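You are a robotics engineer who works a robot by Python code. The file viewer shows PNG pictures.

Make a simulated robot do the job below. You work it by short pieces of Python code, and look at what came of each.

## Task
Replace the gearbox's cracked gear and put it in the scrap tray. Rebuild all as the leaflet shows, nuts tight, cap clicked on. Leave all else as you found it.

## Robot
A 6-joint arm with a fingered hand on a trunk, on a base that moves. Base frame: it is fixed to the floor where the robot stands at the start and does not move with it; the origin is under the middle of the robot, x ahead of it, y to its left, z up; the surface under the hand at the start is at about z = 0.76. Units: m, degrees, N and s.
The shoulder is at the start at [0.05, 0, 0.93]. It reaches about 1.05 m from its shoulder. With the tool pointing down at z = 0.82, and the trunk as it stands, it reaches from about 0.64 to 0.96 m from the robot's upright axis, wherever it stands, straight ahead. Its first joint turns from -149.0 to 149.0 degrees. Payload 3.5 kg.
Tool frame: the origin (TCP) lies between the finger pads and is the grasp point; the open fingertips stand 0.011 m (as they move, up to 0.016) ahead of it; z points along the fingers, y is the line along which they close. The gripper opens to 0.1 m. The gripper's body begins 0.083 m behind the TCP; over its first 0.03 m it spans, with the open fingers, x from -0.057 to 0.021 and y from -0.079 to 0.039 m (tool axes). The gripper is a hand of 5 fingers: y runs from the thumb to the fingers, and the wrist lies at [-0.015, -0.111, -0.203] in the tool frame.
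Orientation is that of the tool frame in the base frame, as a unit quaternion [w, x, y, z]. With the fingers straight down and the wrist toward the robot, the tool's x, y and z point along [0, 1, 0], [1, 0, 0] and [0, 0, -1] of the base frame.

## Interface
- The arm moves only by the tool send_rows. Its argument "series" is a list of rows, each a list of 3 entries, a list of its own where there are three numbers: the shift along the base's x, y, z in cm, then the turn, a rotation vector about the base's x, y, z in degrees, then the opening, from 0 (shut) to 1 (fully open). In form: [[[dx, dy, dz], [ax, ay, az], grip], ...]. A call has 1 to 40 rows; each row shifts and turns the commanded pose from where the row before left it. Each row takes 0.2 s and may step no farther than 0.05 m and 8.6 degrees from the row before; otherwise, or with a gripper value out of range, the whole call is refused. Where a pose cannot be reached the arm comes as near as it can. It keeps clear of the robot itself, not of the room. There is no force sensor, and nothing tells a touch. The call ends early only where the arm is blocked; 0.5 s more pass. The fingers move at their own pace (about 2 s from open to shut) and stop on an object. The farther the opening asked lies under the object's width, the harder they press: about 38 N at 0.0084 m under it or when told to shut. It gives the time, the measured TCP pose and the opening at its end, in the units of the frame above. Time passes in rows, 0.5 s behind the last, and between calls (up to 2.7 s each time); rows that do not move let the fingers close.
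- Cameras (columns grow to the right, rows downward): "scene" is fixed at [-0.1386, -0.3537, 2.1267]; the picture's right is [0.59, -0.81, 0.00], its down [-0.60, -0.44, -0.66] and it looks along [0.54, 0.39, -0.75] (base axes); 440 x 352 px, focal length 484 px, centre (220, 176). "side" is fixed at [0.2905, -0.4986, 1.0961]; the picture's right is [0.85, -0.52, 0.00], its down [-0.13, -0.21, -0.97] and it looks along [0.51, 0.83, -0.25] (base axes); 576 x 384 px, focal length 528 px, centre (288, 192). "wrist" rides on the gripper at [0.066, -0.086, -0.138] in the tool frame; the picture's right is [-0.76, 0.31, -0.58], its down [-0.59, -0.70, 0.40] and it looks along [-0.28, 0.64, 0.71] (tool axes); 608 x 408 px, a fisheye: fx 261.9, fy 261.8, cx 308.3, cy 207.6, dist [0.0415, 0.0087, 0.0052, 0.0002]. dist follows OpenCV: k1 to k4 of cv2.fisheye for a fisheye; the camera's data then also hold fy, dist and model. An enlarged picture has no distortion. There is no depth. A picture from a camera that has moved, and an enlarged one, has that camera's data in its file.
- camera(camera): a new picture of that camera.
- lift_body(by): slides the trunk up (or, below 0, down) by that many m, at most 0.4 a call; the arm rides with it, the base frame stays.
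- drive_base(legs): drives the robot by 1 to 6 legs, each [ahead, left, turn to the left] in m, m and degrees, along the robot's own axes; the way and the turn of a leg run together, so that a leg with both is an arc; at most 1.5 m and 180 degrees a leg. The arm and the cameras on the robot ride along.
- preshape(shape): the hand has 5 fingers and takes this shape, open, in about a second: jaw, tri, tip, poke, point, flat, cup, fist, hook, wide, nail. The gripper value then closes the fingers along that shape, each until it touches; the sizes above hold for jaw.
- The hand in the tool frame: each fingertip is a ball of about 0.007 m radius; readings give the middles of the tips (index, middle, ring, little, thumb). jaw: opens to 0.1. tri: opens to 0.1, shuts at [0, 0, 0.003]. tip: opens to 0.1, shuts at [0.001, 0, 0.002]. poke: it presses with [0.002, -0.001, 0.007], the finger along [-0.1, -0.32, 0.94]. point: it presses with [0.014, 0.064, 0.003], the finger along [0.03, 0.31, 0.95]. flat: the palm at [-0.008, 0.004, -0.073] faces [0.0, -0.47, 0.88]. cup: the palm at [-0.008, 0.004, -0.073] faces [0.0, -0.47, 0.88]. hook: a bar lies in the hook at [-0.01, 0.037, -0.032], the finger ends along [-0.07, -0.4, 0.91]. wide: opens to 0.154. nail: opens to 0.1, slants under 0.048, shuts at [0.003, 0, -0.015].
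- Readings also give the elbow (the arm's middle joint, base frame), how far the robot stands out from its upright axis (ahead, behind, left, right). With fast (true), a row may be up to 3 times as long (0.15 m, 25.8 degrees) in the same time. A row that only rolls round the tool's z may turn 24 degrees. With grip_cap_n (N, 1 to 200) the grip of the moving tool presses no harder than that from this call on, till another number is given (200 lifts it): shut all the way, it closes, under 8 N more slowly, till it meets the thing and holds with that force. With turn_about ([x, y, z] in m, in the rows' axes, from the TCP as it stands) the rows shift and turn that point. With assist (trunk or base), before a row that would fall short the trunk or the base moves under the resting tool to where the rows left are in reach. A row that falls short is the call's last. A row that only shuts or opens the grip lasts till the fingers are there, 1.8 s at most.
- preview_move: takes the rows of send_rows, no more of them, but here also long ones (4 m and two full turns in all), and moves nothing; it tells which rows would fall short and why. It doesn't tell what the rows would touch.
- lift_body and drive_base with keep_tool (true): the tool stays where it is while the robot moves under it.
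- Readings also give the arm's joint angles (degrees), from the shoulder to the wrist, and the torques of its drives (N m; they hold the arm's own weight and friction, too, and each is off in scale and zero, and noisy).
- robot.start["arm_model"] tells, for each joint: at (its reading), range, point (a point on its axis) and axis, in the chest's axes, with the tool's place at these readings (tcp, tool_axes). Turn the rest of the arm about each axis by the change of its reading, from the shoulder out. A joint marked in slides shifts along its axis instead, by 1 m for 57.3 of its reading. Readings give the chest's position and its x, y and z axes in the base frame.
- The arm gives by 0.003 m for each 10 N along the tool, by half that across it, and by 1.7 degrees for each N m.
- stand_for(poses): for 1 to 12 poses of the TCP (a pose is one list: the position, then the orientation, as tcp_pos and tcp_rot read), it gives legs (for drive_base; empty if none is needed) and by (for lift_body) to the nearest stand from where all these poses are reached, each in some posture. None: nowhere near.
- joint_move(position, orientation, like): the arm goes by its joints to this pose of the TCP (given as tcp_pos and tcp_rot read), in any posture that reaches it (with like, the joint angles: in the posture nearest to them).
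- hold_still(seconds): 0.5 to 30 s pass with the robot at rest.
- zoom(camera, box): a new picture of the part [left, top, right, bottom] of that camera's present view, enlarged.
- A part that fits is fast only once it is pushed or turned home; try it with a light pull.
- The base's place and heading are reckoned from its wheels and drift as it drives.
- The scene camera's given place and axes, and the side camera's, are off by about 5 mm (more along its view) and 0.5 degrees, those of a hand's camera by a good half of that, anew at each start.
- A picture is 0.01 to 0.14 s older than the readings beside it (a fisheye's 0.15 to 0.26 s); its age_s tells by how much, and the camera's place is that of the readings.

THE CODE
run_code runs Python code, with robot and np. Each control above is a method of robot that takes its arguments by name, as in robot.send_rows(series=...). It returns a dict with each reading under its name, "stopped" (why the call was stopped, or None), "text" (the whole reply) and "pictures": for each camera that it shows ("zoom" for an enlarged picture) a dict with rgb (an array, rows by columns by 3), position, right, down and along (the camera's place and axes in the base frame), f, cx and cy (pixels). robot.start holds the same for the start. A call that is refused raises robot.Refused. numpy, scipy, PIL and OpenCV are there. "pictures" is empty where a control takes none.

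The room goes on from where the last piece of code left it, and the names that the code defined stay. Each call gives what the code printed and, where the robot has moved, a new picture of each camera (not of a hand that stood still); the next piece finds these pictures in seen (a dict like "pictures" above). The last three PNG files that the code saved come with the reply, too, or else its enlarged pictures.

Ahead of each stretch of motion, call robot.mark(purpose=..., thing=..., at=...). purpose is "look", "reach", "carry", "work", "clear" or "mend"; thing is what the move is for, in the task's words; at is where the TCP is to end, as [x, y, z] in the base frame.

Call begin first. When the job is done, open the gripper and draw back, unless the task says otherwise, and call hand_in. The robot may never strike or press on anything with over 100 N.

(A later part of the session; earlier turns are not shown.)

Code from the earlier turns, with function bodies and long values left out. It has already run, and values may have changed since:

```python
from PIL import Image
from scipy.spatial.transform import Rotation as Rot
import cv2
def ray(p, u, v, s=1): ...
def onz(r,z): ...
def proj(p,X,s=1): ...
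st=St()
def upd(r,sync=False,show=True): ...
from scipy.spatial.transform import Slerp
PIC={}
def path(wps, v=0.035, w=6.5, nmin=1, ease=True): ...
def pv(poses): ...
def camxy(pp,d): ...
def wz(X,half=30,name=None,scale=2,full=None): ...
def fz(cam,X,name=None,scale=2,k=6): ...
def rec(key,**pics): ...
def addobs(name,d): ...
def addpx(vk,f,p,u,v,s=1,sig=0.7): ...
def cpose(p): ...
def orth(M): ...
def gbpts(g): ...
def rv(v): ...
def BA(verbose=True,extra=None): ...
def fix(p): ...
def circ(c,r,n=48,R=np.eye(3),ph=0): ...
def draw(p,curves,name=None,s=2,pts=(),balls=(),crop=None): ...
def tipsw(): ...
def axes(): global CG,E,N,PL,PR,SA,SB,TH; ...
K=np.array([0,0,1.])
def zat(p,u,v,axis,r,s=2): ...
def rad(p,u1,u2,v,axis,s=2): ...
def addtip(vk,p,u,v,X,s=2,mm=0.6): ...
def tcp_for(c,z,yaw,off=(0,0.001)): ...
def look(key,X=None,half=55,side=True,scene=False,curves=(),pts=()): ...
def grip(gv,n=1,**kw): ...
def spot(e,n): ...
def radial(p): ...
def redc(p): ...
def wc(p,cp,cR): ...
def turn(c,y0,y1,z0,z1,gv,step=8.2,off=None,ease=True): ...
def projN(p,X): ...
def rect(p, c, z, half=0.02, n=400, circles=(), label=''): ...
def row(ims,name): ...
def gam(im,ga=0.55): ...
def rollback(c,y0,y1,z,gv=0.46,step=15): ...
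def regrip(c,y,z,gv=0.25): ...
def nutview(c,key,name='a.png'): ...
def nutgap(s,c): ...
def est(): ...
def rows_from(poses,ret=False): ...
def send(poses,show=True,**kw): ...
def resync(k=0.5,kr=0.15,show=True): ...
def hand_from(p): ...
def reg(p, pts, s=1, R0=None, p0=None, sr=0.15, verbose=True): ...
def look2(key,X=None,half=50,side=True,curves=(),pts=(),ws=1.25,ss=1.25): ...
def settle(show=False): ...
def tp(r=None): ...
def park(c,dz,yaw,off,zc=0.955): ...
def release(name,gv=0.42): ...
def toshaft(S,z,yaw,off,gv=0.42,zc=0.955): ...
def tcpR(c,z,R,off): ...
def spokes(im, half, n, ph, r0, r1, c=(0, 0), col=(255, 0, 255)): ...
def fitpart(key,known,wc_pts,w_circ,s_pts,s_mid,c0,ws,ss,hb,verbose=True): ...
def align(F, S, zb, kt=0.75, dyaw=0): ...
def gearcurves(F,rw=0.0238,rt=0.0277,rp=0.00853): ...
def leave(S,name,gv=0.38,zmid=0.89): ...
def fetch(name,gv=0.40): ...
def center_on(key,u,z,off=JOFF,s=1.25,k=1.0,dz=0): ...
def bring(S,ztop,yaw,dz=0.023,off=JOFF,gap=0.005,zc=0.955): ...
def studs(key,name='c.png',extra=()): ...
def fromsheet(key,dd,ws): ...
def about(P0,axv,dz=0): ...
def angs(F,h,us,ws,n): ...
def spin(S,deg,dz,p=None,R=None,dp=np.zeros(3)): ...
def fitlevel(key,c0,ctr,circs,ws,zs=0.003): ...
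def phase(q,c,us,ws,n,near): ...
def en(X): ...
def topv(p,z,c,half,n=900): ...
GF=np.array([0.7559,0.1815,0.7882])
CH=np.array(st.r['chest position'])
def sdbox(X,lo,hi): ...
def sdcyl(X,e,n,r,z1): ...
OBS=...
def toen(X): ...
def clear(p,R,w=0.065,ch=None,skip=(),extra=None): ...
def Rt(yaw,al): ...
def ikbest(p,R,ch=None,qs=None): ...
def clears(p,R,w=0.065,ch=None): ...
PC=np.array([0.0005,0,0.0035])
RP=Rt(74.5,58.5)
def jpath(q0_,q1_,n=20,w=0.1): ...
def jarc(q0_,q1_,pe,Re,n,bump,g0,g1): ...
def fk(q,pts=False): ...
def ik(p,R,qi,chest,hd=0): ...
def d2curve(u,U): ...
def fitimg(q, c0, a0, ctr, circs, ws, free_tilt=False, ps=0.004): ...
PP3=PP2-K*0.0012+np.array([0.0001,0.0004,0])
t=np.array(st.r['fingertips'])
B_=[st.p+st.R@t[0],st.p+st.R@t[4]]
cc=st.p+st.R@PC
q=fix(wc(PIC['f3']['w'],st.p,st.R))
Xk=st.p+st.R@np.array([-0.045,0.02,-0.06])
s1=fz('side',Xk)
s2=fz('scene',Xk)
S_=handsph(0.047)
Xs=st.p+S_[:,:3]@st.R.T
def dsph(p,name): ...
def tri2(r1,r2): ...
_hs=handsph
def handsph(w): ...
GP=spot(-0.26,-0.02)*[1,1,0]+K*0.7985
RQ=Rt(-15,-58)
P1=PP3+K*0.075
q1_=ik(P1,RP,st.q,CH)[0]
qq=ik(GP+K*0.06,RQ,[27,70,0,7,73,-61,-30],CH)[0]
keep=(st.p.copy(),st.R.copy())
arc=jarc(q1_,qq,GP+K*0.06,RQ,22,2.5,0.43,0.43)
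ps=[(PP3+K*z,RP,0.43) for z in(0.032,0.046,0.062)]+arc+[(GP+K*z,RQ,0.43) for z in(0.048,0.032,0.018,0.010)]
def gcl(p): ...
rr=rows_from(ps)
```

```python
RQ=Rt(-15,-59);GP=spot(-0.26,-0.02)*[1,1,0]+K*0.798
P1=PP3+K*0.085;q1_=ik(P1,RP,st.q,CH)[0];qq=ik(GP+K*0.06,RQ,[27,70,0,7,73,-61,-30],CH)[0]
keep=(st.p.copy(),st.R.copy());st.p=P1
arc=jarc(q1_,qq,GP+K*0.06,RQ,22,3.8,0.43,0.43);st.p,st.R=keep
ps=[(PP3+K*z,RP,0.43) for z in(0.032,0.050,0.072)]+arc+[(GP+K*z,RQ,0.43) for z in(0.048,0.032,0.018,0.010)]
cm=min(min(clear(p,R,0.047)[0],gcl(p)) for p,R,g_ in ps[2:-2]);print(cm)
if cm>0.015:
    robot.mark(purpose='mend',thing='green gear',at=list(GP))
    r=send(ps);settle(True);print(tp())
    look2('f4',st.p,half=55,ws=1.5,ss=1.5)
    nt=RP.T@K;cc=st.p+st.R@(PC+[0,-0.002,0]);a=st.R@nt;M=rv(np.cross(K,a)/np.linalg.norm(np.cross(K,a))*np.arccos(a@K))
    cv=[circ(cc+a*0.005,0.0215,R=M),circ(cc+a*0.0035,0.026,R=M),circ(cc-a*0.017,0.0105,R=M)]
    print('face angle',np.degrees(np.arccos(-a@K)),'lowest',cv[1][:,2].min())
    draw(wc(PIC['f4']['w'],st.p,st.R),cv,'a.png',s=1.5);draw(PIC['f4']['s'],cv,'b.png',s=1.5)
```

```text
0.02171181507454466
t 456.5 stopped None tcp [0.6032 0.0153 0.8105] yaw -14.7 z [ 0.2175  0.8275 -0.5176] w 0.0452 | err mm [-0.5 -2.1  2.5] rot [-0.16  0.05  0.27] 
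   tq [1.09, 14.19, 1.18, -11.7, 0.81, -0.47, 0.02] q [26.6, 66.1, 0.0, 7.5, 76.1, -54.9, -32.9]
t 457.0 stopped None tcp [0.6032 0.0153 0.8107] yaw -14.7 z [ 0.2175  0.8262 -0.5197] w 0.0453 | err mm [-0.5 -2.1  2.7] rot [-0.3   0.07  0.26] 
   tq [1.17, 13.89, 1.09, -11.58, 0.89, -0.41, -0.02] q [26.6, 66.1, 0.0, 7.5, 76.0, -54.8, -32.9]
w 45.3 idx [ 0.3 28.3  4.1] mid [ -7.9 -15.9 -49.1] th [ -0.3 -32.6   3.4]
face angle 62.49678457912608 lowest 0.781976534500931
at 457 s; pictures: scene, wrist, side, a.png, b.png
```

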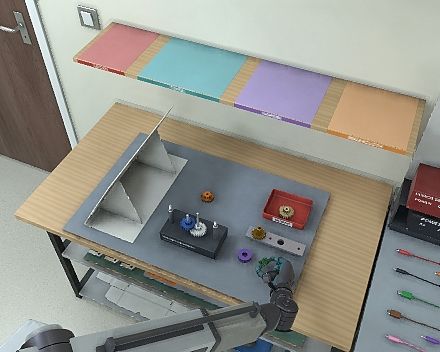

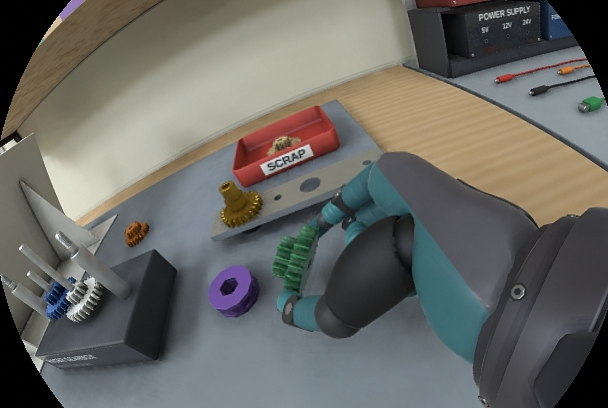

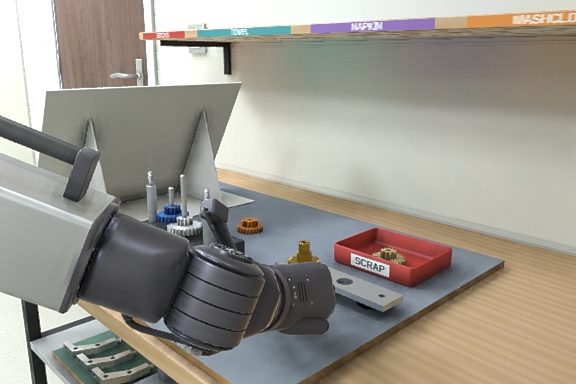

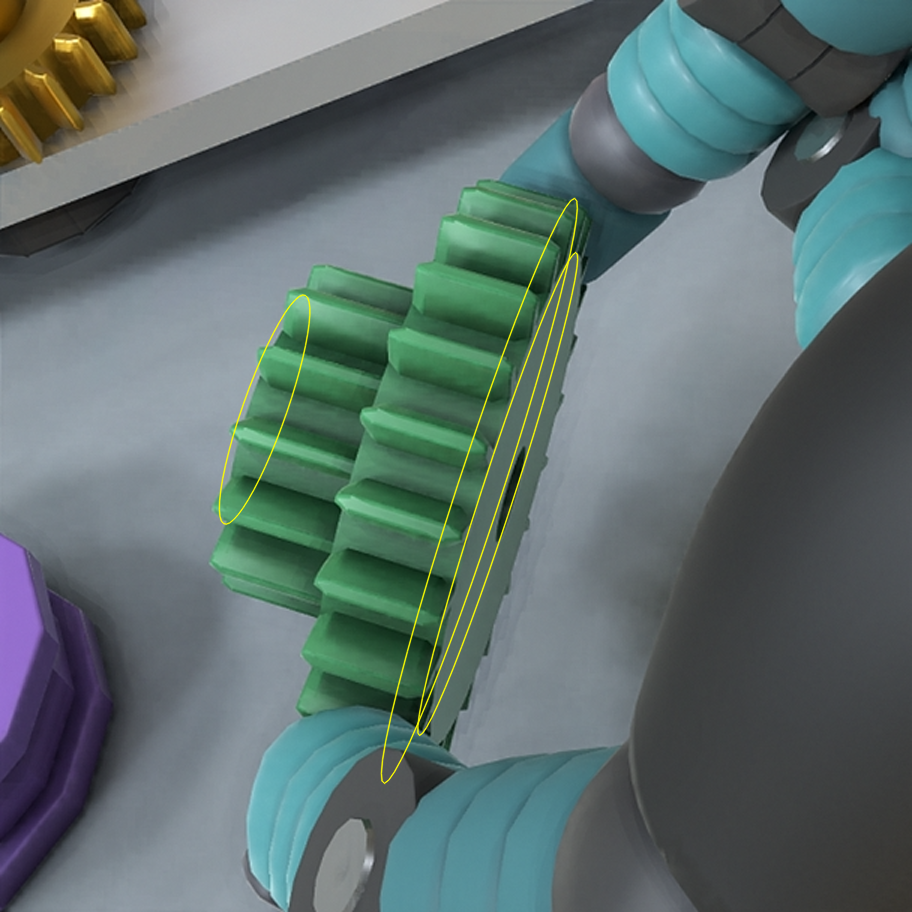

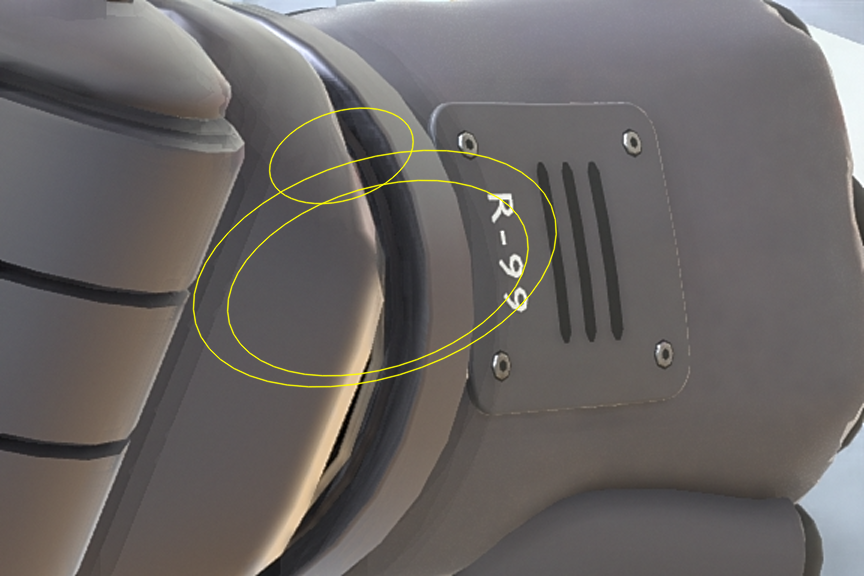

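```python
robot.mark(purpose='mend',thing='green gear',at=list(GP))
r=send([(GP+K*0.005,RQ,0.43),(GP+K*0.001,RQ,0.43),(GP-K*0.0005,RQ,0.43),(GP-K*0.0005,RQ,0.55),(GP-K*0.0005,RQ,0.70)],show=False);settle(True);print(tp())
look2('f5',st.p,half=70,ws=1.25,side=False);fz('scene',st.p,'b.png');
```

```text
t 460.7 stopped None tcp [0.6041 0.0141 0.7978] yaw -14.7 z [ 0.2175  0.8262 -0.5197] w 0.0712 | err mm [ 0.4 -3.3  0.3] rot [-0.3   0.07  0.26] 
   tq [1.0, 13.64, 1.23, -11.64, 0.84, -0.43, -0.02] q [26.5, 65.1, 0.0, 7.8, 76.7, -54.5, -34.1]
w 71.2 idx [-0.3 42.1  2.8] mid [ -8.4 -12.4 -33.4] th [  0.1 -42.9   2.9]
at 461 s; pictures: scene, wrist, side, a.png, b.png
```

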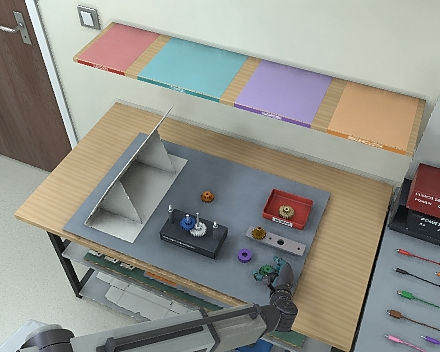

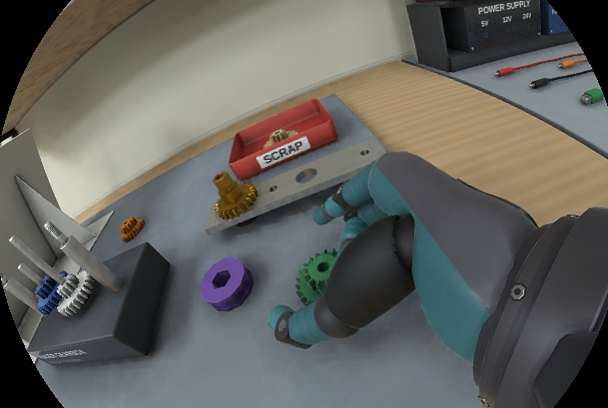

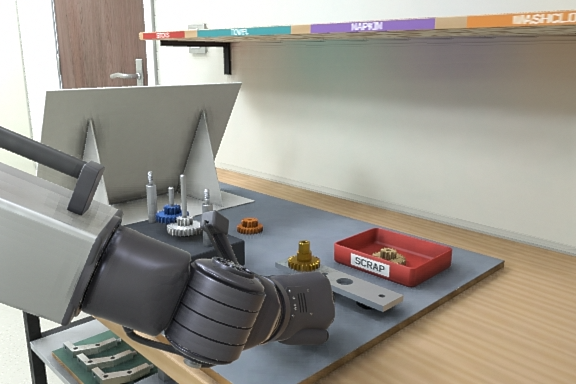

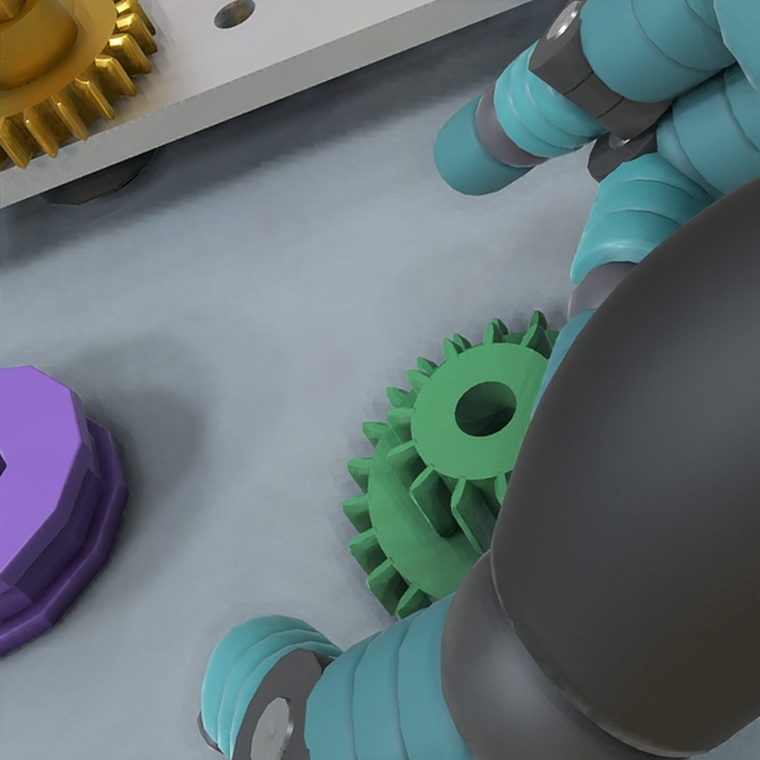

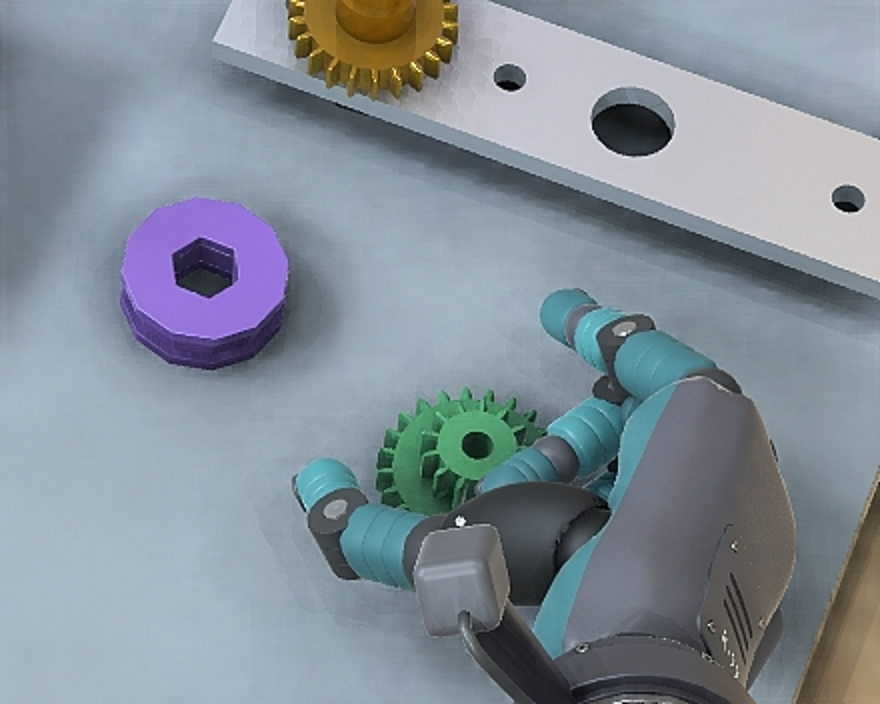

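```python
q=fix(wc(PIC['f5']['w'],st.p,st.R));c0=onz(ray(q,485,408,1.25),0.7932)
c,a=fitimg(q,c0,K,[(0,(485,408))],[(0,0.0105,[(412,420),(430,372),(500,343),(425,462),(460,479),(540,352)]),(0.012,0.0215,[(369,495),(377,450),(376,530),(392,562),(425,595)])],1.25,True)
print(c,np.degrees(np.arccos(a[2])),st.R.T@(c-st.p))
s2=fz('scene',st.p);print(onz(ray(fix(s2),477,445,2),0.7932))
t=np.array(st.r['fingertips']);print(np.array([st.p+st.R@x for x in t]).round(4))
cc=onz(ray(fix(s2),477,445,2),0.7932)
draw(s2,[circ(cc,0.0105),circ(cc-K*0.012,0.0215),circ(cc-K*0.0135,0.026)],'b.png',s=2);
```

```text
shift [-1.27 -0.64  1.74] axis [-0.002  0.022  1.   ] res [ 0.2 -0.1  1.1  2.4  1.3  0.4  0.3  0.   0.3  0.1  0.9  0.7  1.7]
[0.596  0.0055 0.7949] 1.2766030552829604 [-0.0092 -0.0044 -0.0103]
[0.598  0.0037 0.7932]
[[ 0.645   0.0087  0.7958]
 [ 0.5832 -0.0112  0.8075]
 [ 0.5763 -0.024   0.7976]
 [ 0.5731 -0.0355  0.7946]
 [ 0.563   0.031   0.7961]]
at 461 s; pictures: b.png
```

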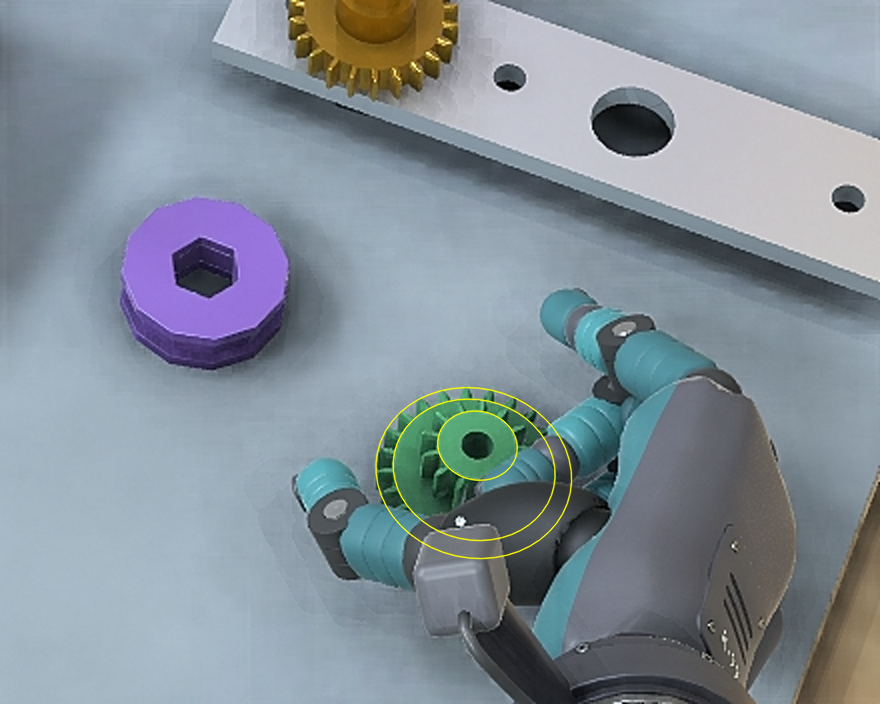

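```python
G2=np.array([0.5975,0.0042,0.7932]);YN=TH+20
pH,RH=tcp_for(G2,0.835,YN,(0.002,0))
robot.mark(purpose='mend',thing='green gear',at=list(pH))
sl=Slerp([0,1],Rot.from_matrix([st.R,RH]))
ps=path([(st.p+K*0.015,st.R,0.72),(0.6*st.p+0.4*pH+K*0.025,sl(0.3).as_matrix(),0.8),(pH+K*0.003,sl(0.85).as_matrix(),0.9),(pH,RH,1.0)],v=0.03,w=7)
print([round(clear(p,R,g_*0.1)[0]*1000) for p,R,g_ in ps]);pr=robot.preview_move(series=rows_from(ps));print(pr['text'][:100])
if 'every row' in pr['text']:
    send(ps);r=robot.preshape(shape='nail');upd(r);st.g=1.0;print(np.array(r['fingertips'])*1000)
    r=send([(pH-K*0.004,RH,0.7),(pH-K*0.012,RH,0.5),(pH-K*0.02,RH,0.42),(pH-K*0.024,RH,0.42)],show=False);settle();settle(True);print(np.array(st.r['fingertips'])*1000)
    look2('n0',G2+K*0.008,half=60,curves=[circ(G2,0.0042),circ(G2-K*0.012,0.0215)],ws=1.5,ss=1.5)
    t=np.array(st.r['fingertips']);draw(PIC['n0']['s'],[circ(G2,0.0105)],'b.png',s=2,balls=[st.p+st.R@x for x in t])
```

```text
[12, 26, 41, 50, 52, 52, 52, 52, 52, 52, 51, 49, 46, 44]
every row is in reach
fingertips at the last pose, as now bent (base frame): [[0.634, 0.024, 0.833],
t 464.0 stopped None tcp [0.5996 0.0009 0.8364] yaw 32.8 z [ 0.0027  0.0008 -1.    ] w 0.1001 | err mm [ 1.1 -1.6  1.4] rot [ 0.05 -0.15  0.02] 
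   tq [1.36, 14.06, 1.22, -5.85, 0.63, 0.25, -0.01] q [18.6, 79.4, 0.0, 7.1, 33.4, -59.0, -63.9]
t 464.9 stopped None tcp [0.6001 0.0012 0.8369] yaw 32.7 z [ 0.0027  0.0008 -1.    ] w 0.1001 | err mm [ 1.6 -1.3  1.9] rot [ 0.05 -0.15 -0.08] 
   tq [0.82, 14.33, 1.15, -5.95, 0.59, 0.33, 0.01] q [18.5, 79.5, 0.0, 7.1, 33.3, -58.9, -63.8]
[[  1.3  55.7  -0.8]
 [ -8.4 -12.4 -33.4]
 [-24.2 -15.8 -40.4]
 [-32.9 -15.9 -49.1]
 [  0.2 -57.7   2.5]]
t 467.1 stopped None tcp [0.5984 0.0008 0.8118] yaw 32.7 z [ 0.0027  0.0008 -1.    ] w 0.0418 | err mm [-0.1 -1.7  0.8] rot [ 0.05 -0.15 -0.08] 
   tq [0.9, 14.54, 1.15, -7.27, 0.6, 0.34, -0.01] q [18.6, 77.1, 0.0, 7.3, 34.1, -57.0, -65.4]
[[  1.9  28.1 -13.8]
 [ -8.5 -11.9 -31.7]
 [-24.3 -17.3 -40.8]
 [-32.9 -16.3 -47.5]
 [  0.9 -28.3 -12.1]]
at 467 s; pictures: scene, wrist, side, a.png, b.png
```

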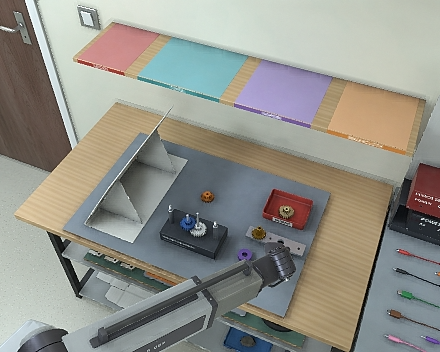

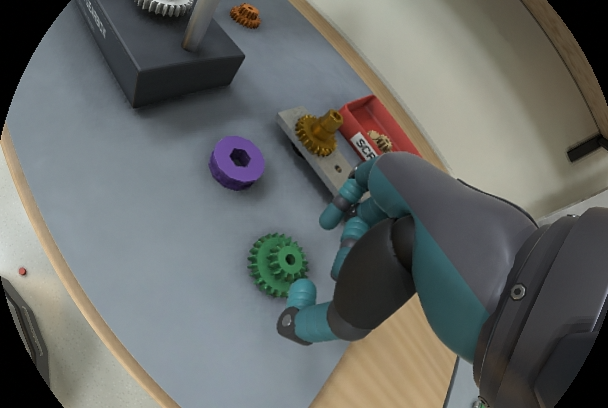

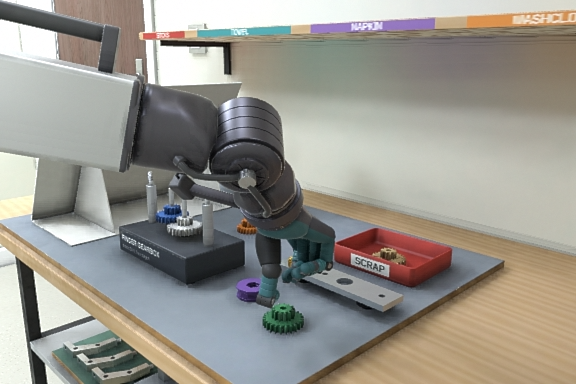

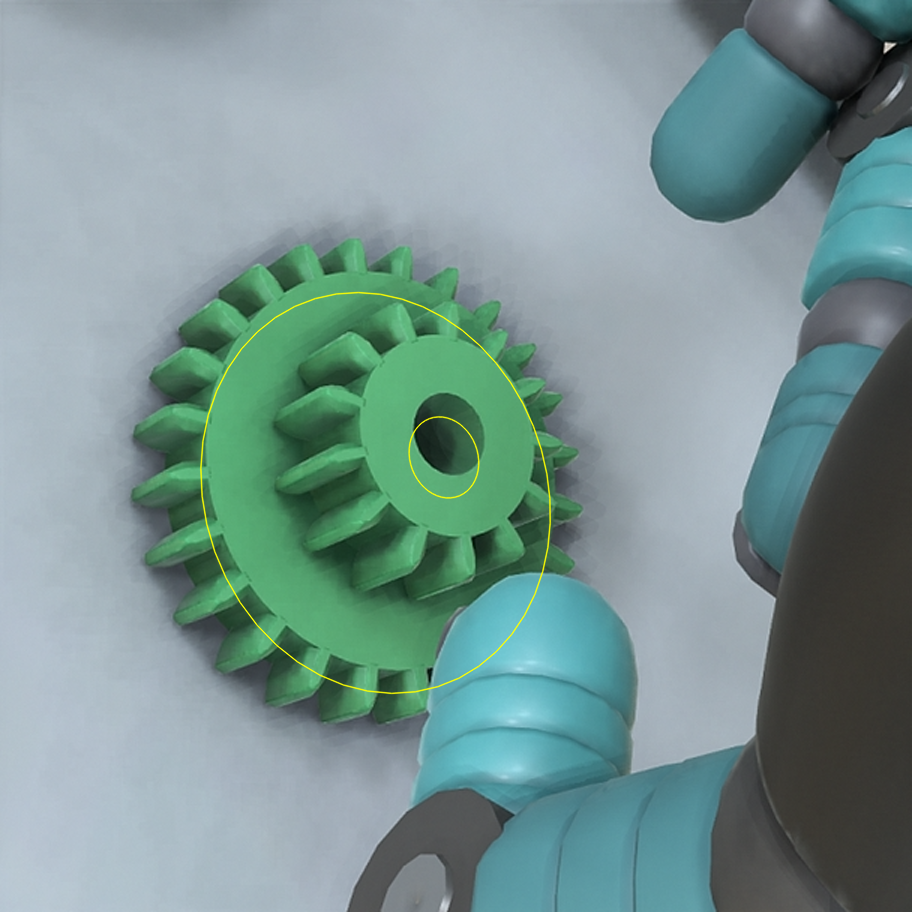

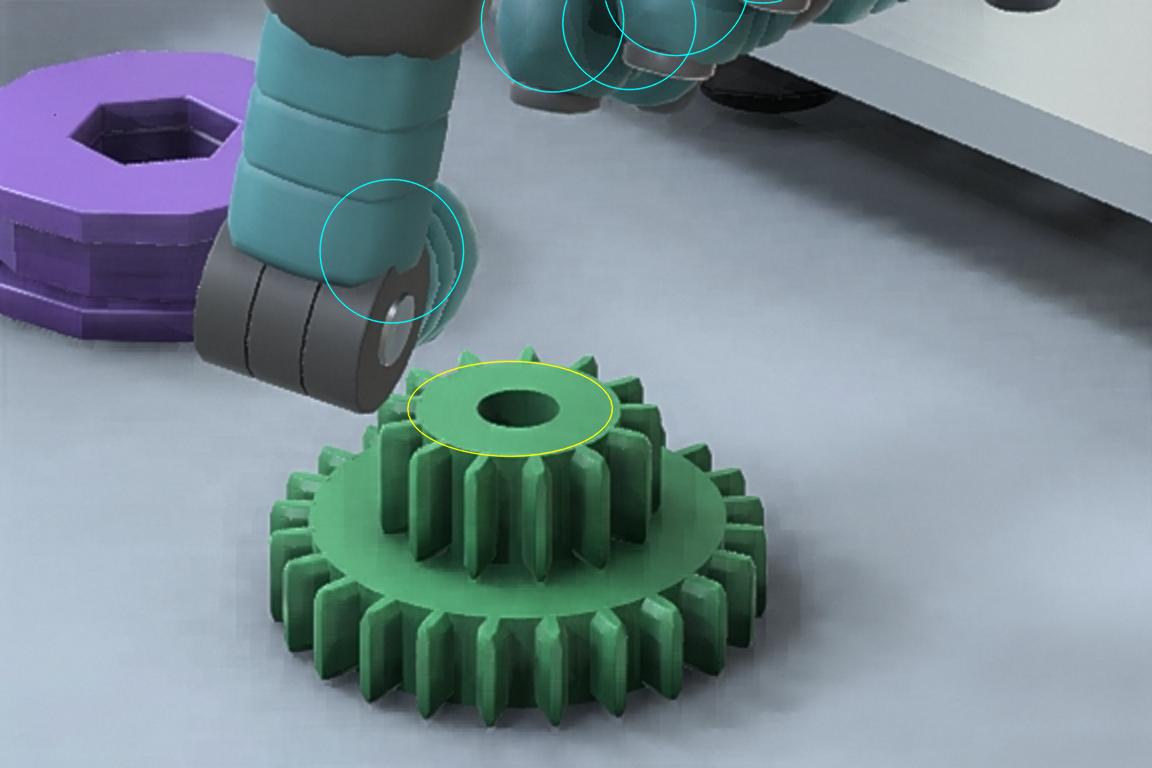

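```python
q,c=fitlevel('n0',G2,[(0,(449,434))],[(0.012,0.0215,[(207,440),(222,365),(275,296),(340,271),(212,520),(240,575),(300,640),(370,666),(420,668)]),(0,0.0105,[(361,420),(380,360),(440,335),(500,365),(534,440),(520,505),(460,535),(400,515)])],1.5)
d=PIC['n0'];X=tri2(ray(q,415,890,1.5),ray(fix(d['s']),397,330,2));print('IP pin',(st.R.T@(X-st.p)*1000).round(1))
print('side gear',onz(ray(fix(d['s']),518,408,2),0.7932))
z1=wz(st.p+st.R@np.array([0,-0.033,-0.008]),30);z2=wz(st.p+st.R@np.array([0,0.028,-0.012]),30)
t=np.array(st.r['fingertips']);B_=[st.p+st.R@x for x in t]
row([gam(draw(wc(z,st.p,st.R),[],s=1,balls=B_),0.8) for z in(z1,z2)],'a.png')
fz('side',st.p+K*0.01,'b.png',2);
```

```text
shift [0.36 1.86 2.18] in tool [ 3.35  1.35 15.65] res [ 0.1 -0.3 -1.8 -0.6  0.7  0.2  2.6  0.8  1.2 -1.5 -1.2 -1.4 -0.2 -0.4
 -0.1  0.2  0.9 -1.5  1.   0.7]
IP pin [ -2.9 -43.   -8. ]
side gear [0.5982 0.0037 0.7932]
at 467 s; pictures: a.png, b.png
```

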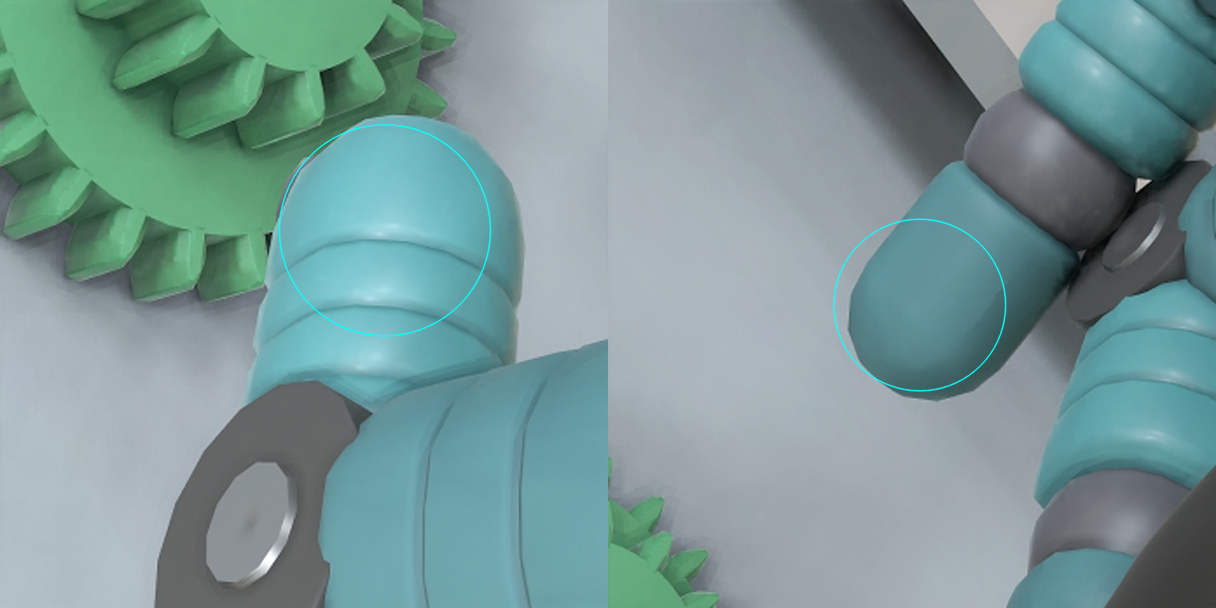

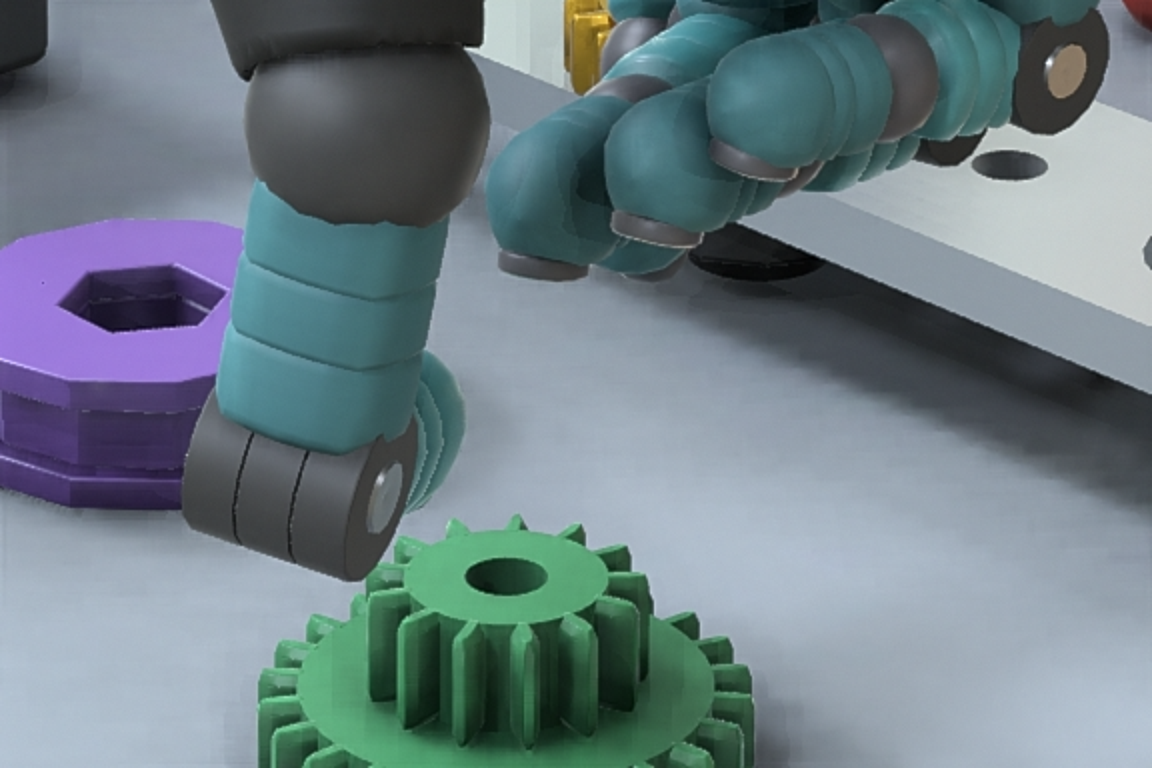

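```python
p1=st.p+st.R@np.array([0.0011,0.0017,0]);z0=st.p[2];p1[2]=0.7815
robot.mark(purpose='reach',thing='green gear',at=list(p1))
r=send(path([(p1+K*0.014,st.R,0.40),(p1,st.R,0.37)],v=0.009),show=False);settle(True);print(np.array(st.r['fingertips'])[[0,4]]*1000)
look2('n1',G2,half=55,curves=[circ(G2,0.0042),circ(G2-K*0.012,0.0215)],ws=1.5,ss=1.5)
t=np.array(st.r['fingertips']);draw(PIC['n1']['s'],[circ(G2,0.0105)],'b.png',s=2,balls=[st.p+st.R@x for x in t]);
```

```text
t 469.1 stopped None tcp [0.5991 0.0023 0.7813] yaw 32.7 z [ 0.0027  0.0008 -1.    ] w 0.0365 | err mm [-0.2 -2.  -0.2] rot [ 0.05 -0.15 -0.08] 
   tq [0.76, 14.7, 1.28, -8.15, 0.56, 0.27, 0.0] q [18.4, 74.4, 0.0, 7.8, 35.1, -54.7, -67.0]
[[  1.7  25.7 -13.3]
 [  0.6 -26.2 -15.1]]
at 469 s; pictures: scene, wrist, side, a.png, b.png
```

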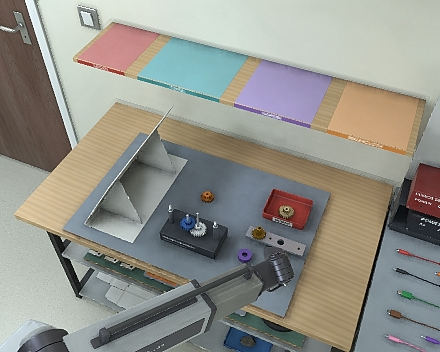

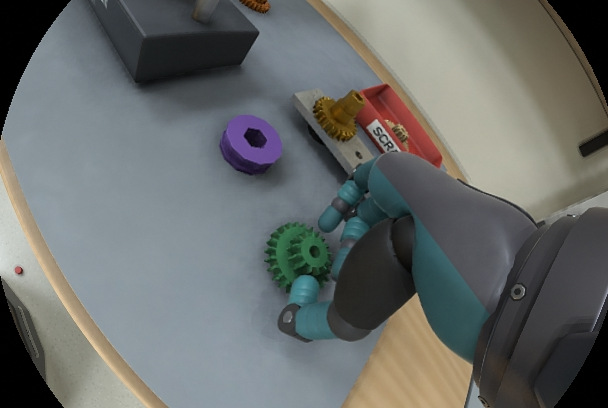

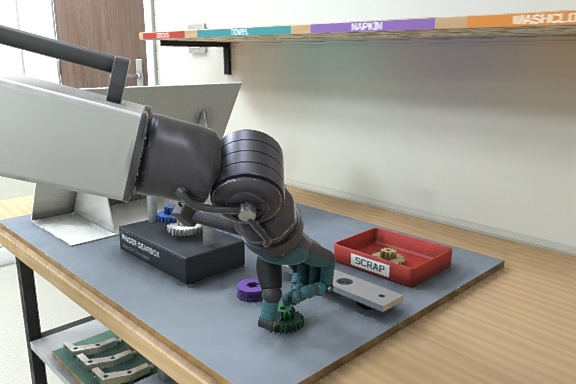

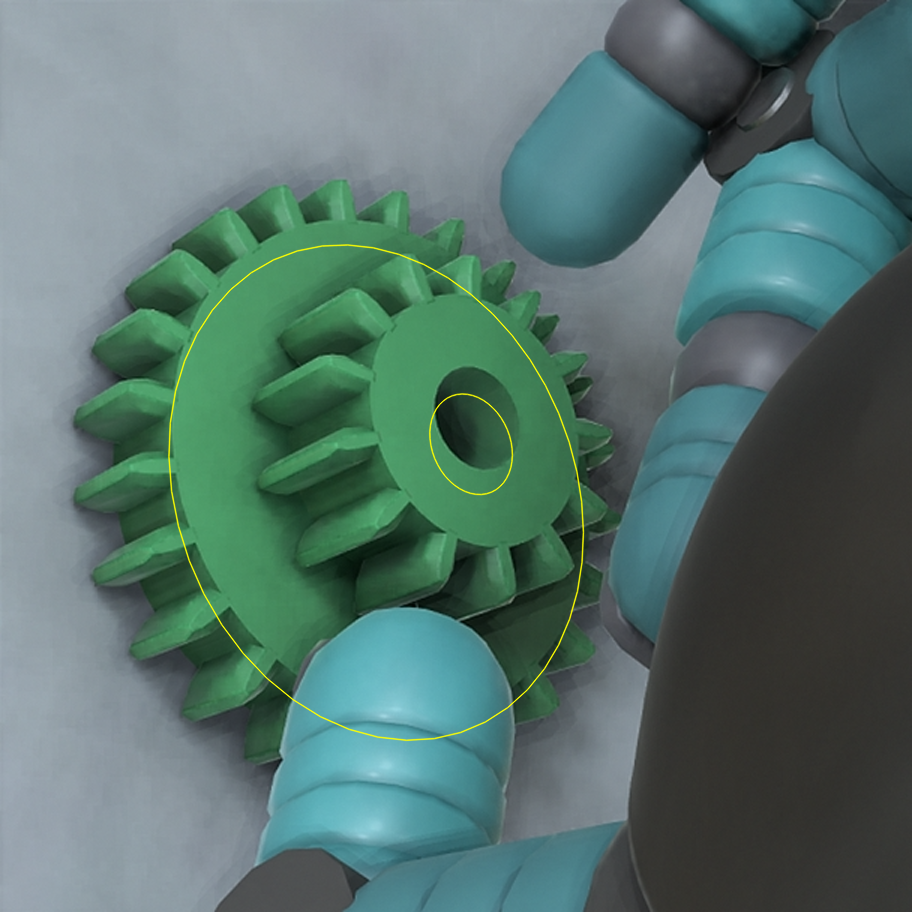

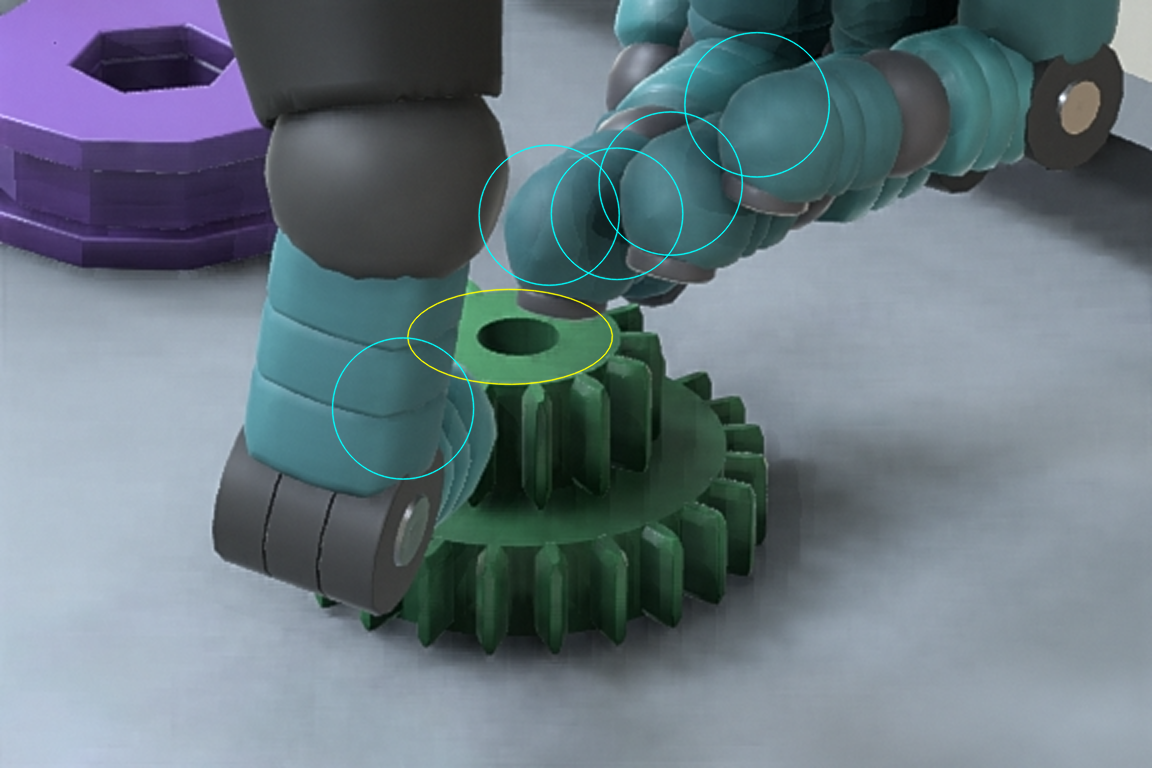

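```python
q,c=fitlevel('n1',G2,[(0,(477,418))],[(0.012,0.0215,[(172,430),(185,345),(235,262),(310,223),(380,222),(180,500),(208,570),(262,645)]),(0,0.0105,[(372,400),(390,325),(460,294),(535,340),(580,440),(565,510),(500,546),(420,512)])],1.5)
t=np.array(st.r['fingertips']);B_=[st.p+st.R@x for x in t]
z1=wz(st.p+st.R@np.array([0,-0.026,-0.006]),25);z2=wz(st.p+st.R@np.array([0,0.024,-0.008]),25)
row([gam(draw(wc(z,st.p,st.R),[],s=1),0.7) for z in(z1,z2)],'a.png')
fz('scene',G2,'b.png');
```

```text
shift [-0.3   1.65  2.58] in tool [  2.46  -0.96 -14.25] res [ 0.6  0.  -0.  -0.5  0.1 -0.   0.6  0.8 -0.1 -0.2 -1.   0.6  0.5 -2.1
  0.9  1.1 -0.9 -0.1  0.9]
at 469 s; pictures: a.png, b.png
```

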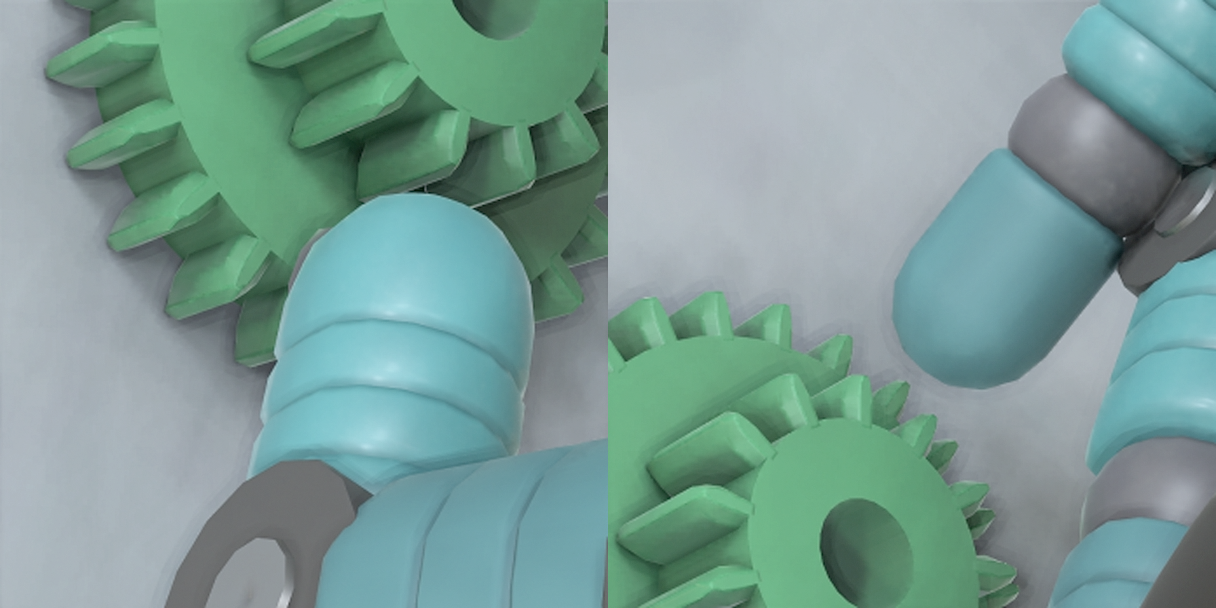

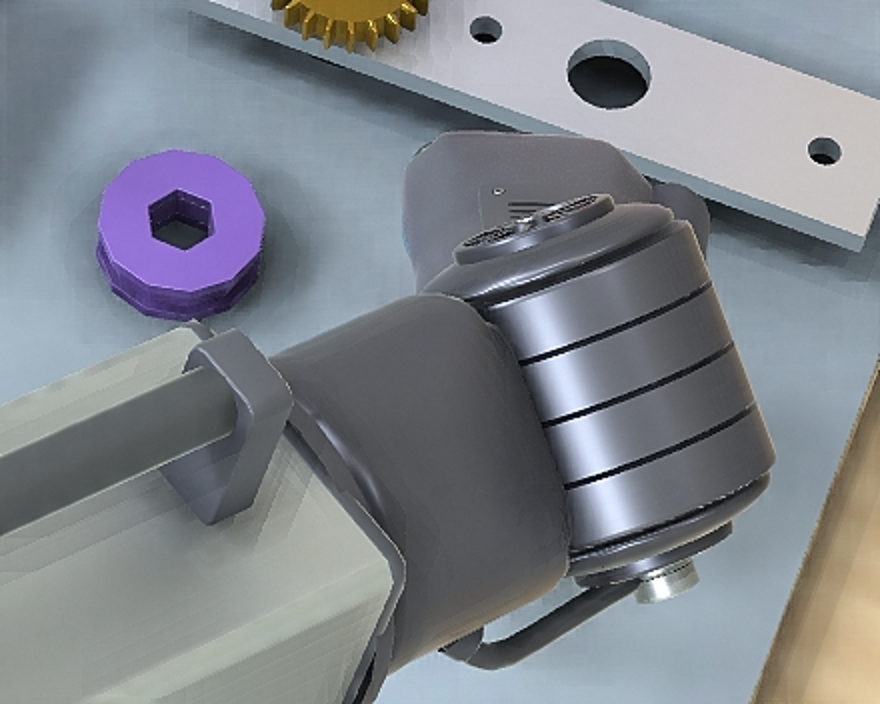

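```python
p1=st.p+st.R@np.array([0.0006,-0.0005,0]);p1[2]=0.7815-0.0043
r=send([(p1+K*0.002,st.R,0.36),(p1,st.R,0.35)],show=False);print(np.array(r['fingertips'])[[0,4]]*1000,r['tcp_pos'],r['joint torques'])
r=send([(p1,st.R,0.28),(p1,st.R,0.21)],show=False,grip_cap_n=10);settle(True);print(np.array(st.r['fingertips'])[[0,4]]*1000)
look2('n2',G2,half=55,ws=1.5,ss=2)
```

```text
[[  2.1  24.9 -13.9]
 [  1.6 -24.5 -14.9]] [0.598, 0.0029, 0.7789] [1.15, 14.19, 1.3, -8.43, 0.6, 0.34, 0.01]
t 471.9 stopped None tcp [0.598  0.0029 0.7791] yaw 32.7 z [ 0.  0. -1.] w 0.0239 | err mm [-0.6 -1.6  1.9] rot [ 0.    0.   -0.08] 
   tq [0.95, 13.8, 1.09, -7.95, 0.54, 0.31, 0.01] q [18.4, 74.1, 0.0, 7.8, 35.2, -54.4, -67.2]
[[  2.8  19.  -14.5]
 [  2.3 -19.9 -14.8]]
at 472 s; pictures: scene, wrist, side, a.png, b.png
```

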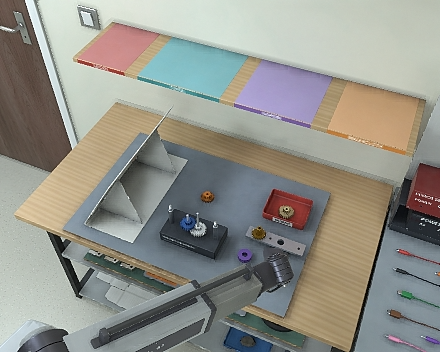

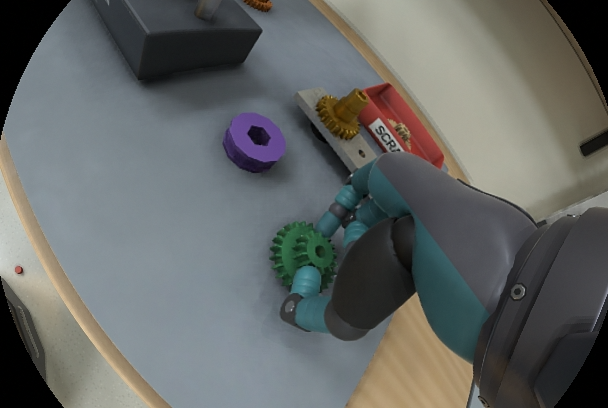

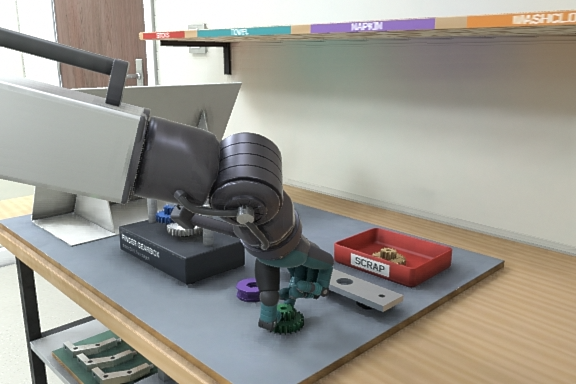

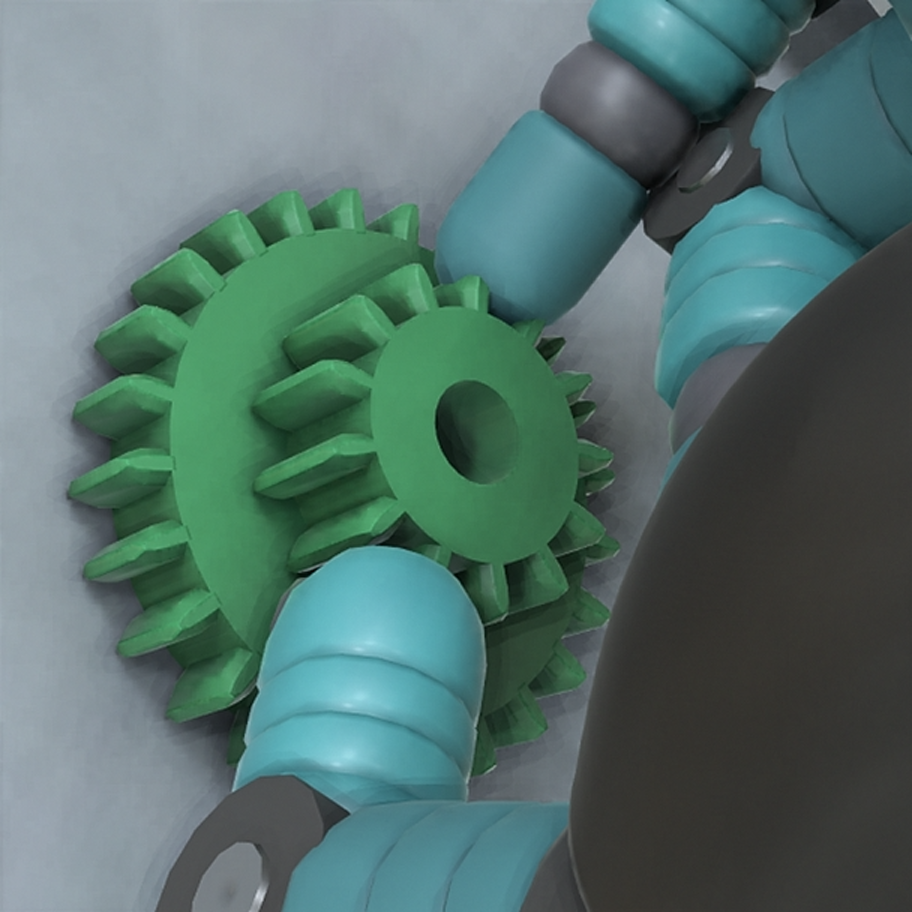

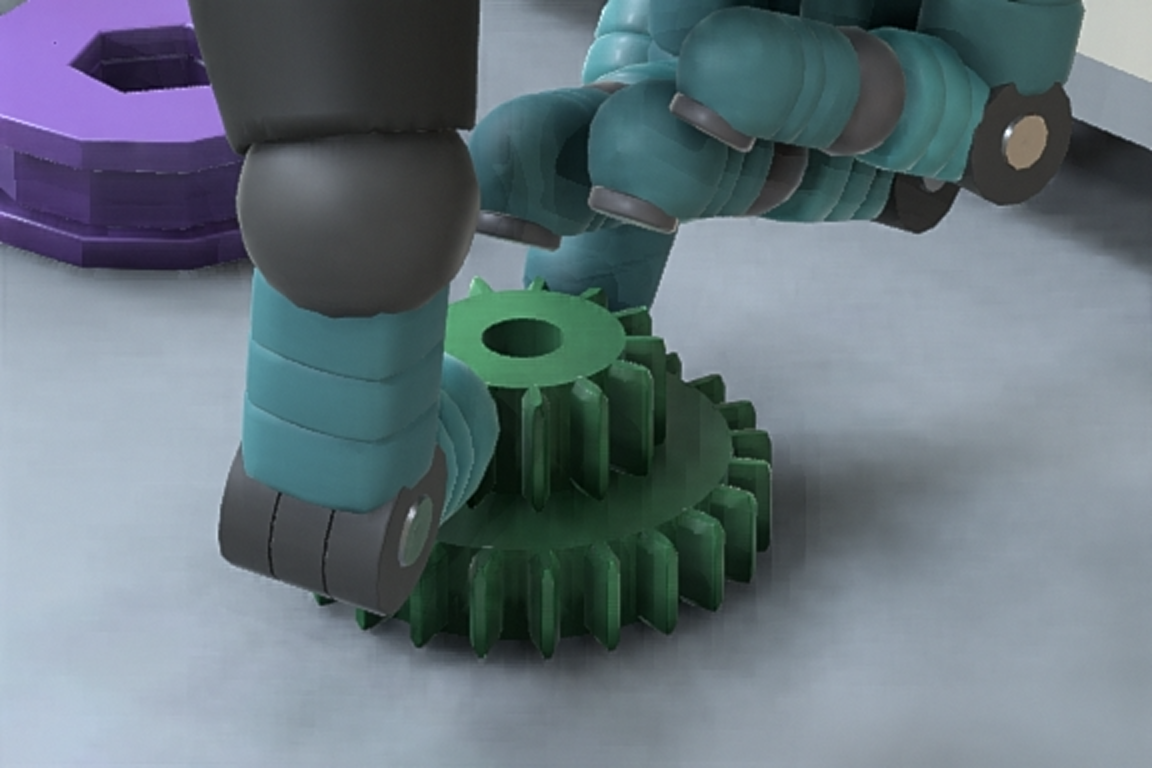

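```python
q2,c2=fitlevel('n2',G2,[(0,(478,432))],[(0.012,0.0215,[(170,440),(184,352),(232,272),(305,231),(380,232),(178,510),(205,585),(245,645)]),(0,0.0105,[(371,410),(390,338),(460,306),(535,350),(579,455),(565,525),(505,562),(420,528)])],1.5)
robot.mark(purpose='carry',thing='green gear',at=[SB[0],SB[1],0.85])
r=send([(p1+K*z,st.R,0.21) for z in(0.003,0.009,0.016)],show=False);settle(True);print(np.array(st.r['fingertips'])[[0,4]]*1000)
look2('n3',G2+K*0.016,half=55,ws=1.5,ss=2)
cc=c2+K*0.016;cv=[circ(cc,0.0042),circ(cc,0.0105),circ(cc-K*0.012,0.0215)]
draw(wc(PIC['n3']['w'],st.p,st.R),cv,'a.png',s=1.5);cs=np.array([0.5986,0.0034,0.7932+0.016]);draw(PIC['n3']['s'],[circ(cs,0.0105),circ(cs-K*0.012,0.0215)],'b.png',s=2);
```

```text
shift [-0.17  0.51  2.15] in tool [  0.88  -0.99 -18.12] res [ 0.3 -0.6 -0.9 -1.3 -0.2  1.4  1.8 -0.2  0.4  0.2 -0.1  0.   0.1 -0.9
 -0.4  0.5 -0.3  1.3  0.7]
t 473.4 stopped None tcp [0.5993 0.003  0.7948] yaw 32.7 z [ 0.0027  0.0008 -1.    ] w 0.0236 | err mm [ 0.7 -1.5  1.6] rot [ 0.05 -0.15 -0.08] 
   tq [0.96, 14.24, 1.14, -7.58, 0.63, 0.32, 0.01] q [18.4, 75.6, 0.0, 7.5, 34.7, -55.6, -66.2]
[[  2.8  19.  -14.5]
 [  2.3 -19.9 -14.8]]
at 473 s; pictures: scene, wrist, side, a.png, b.png
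```

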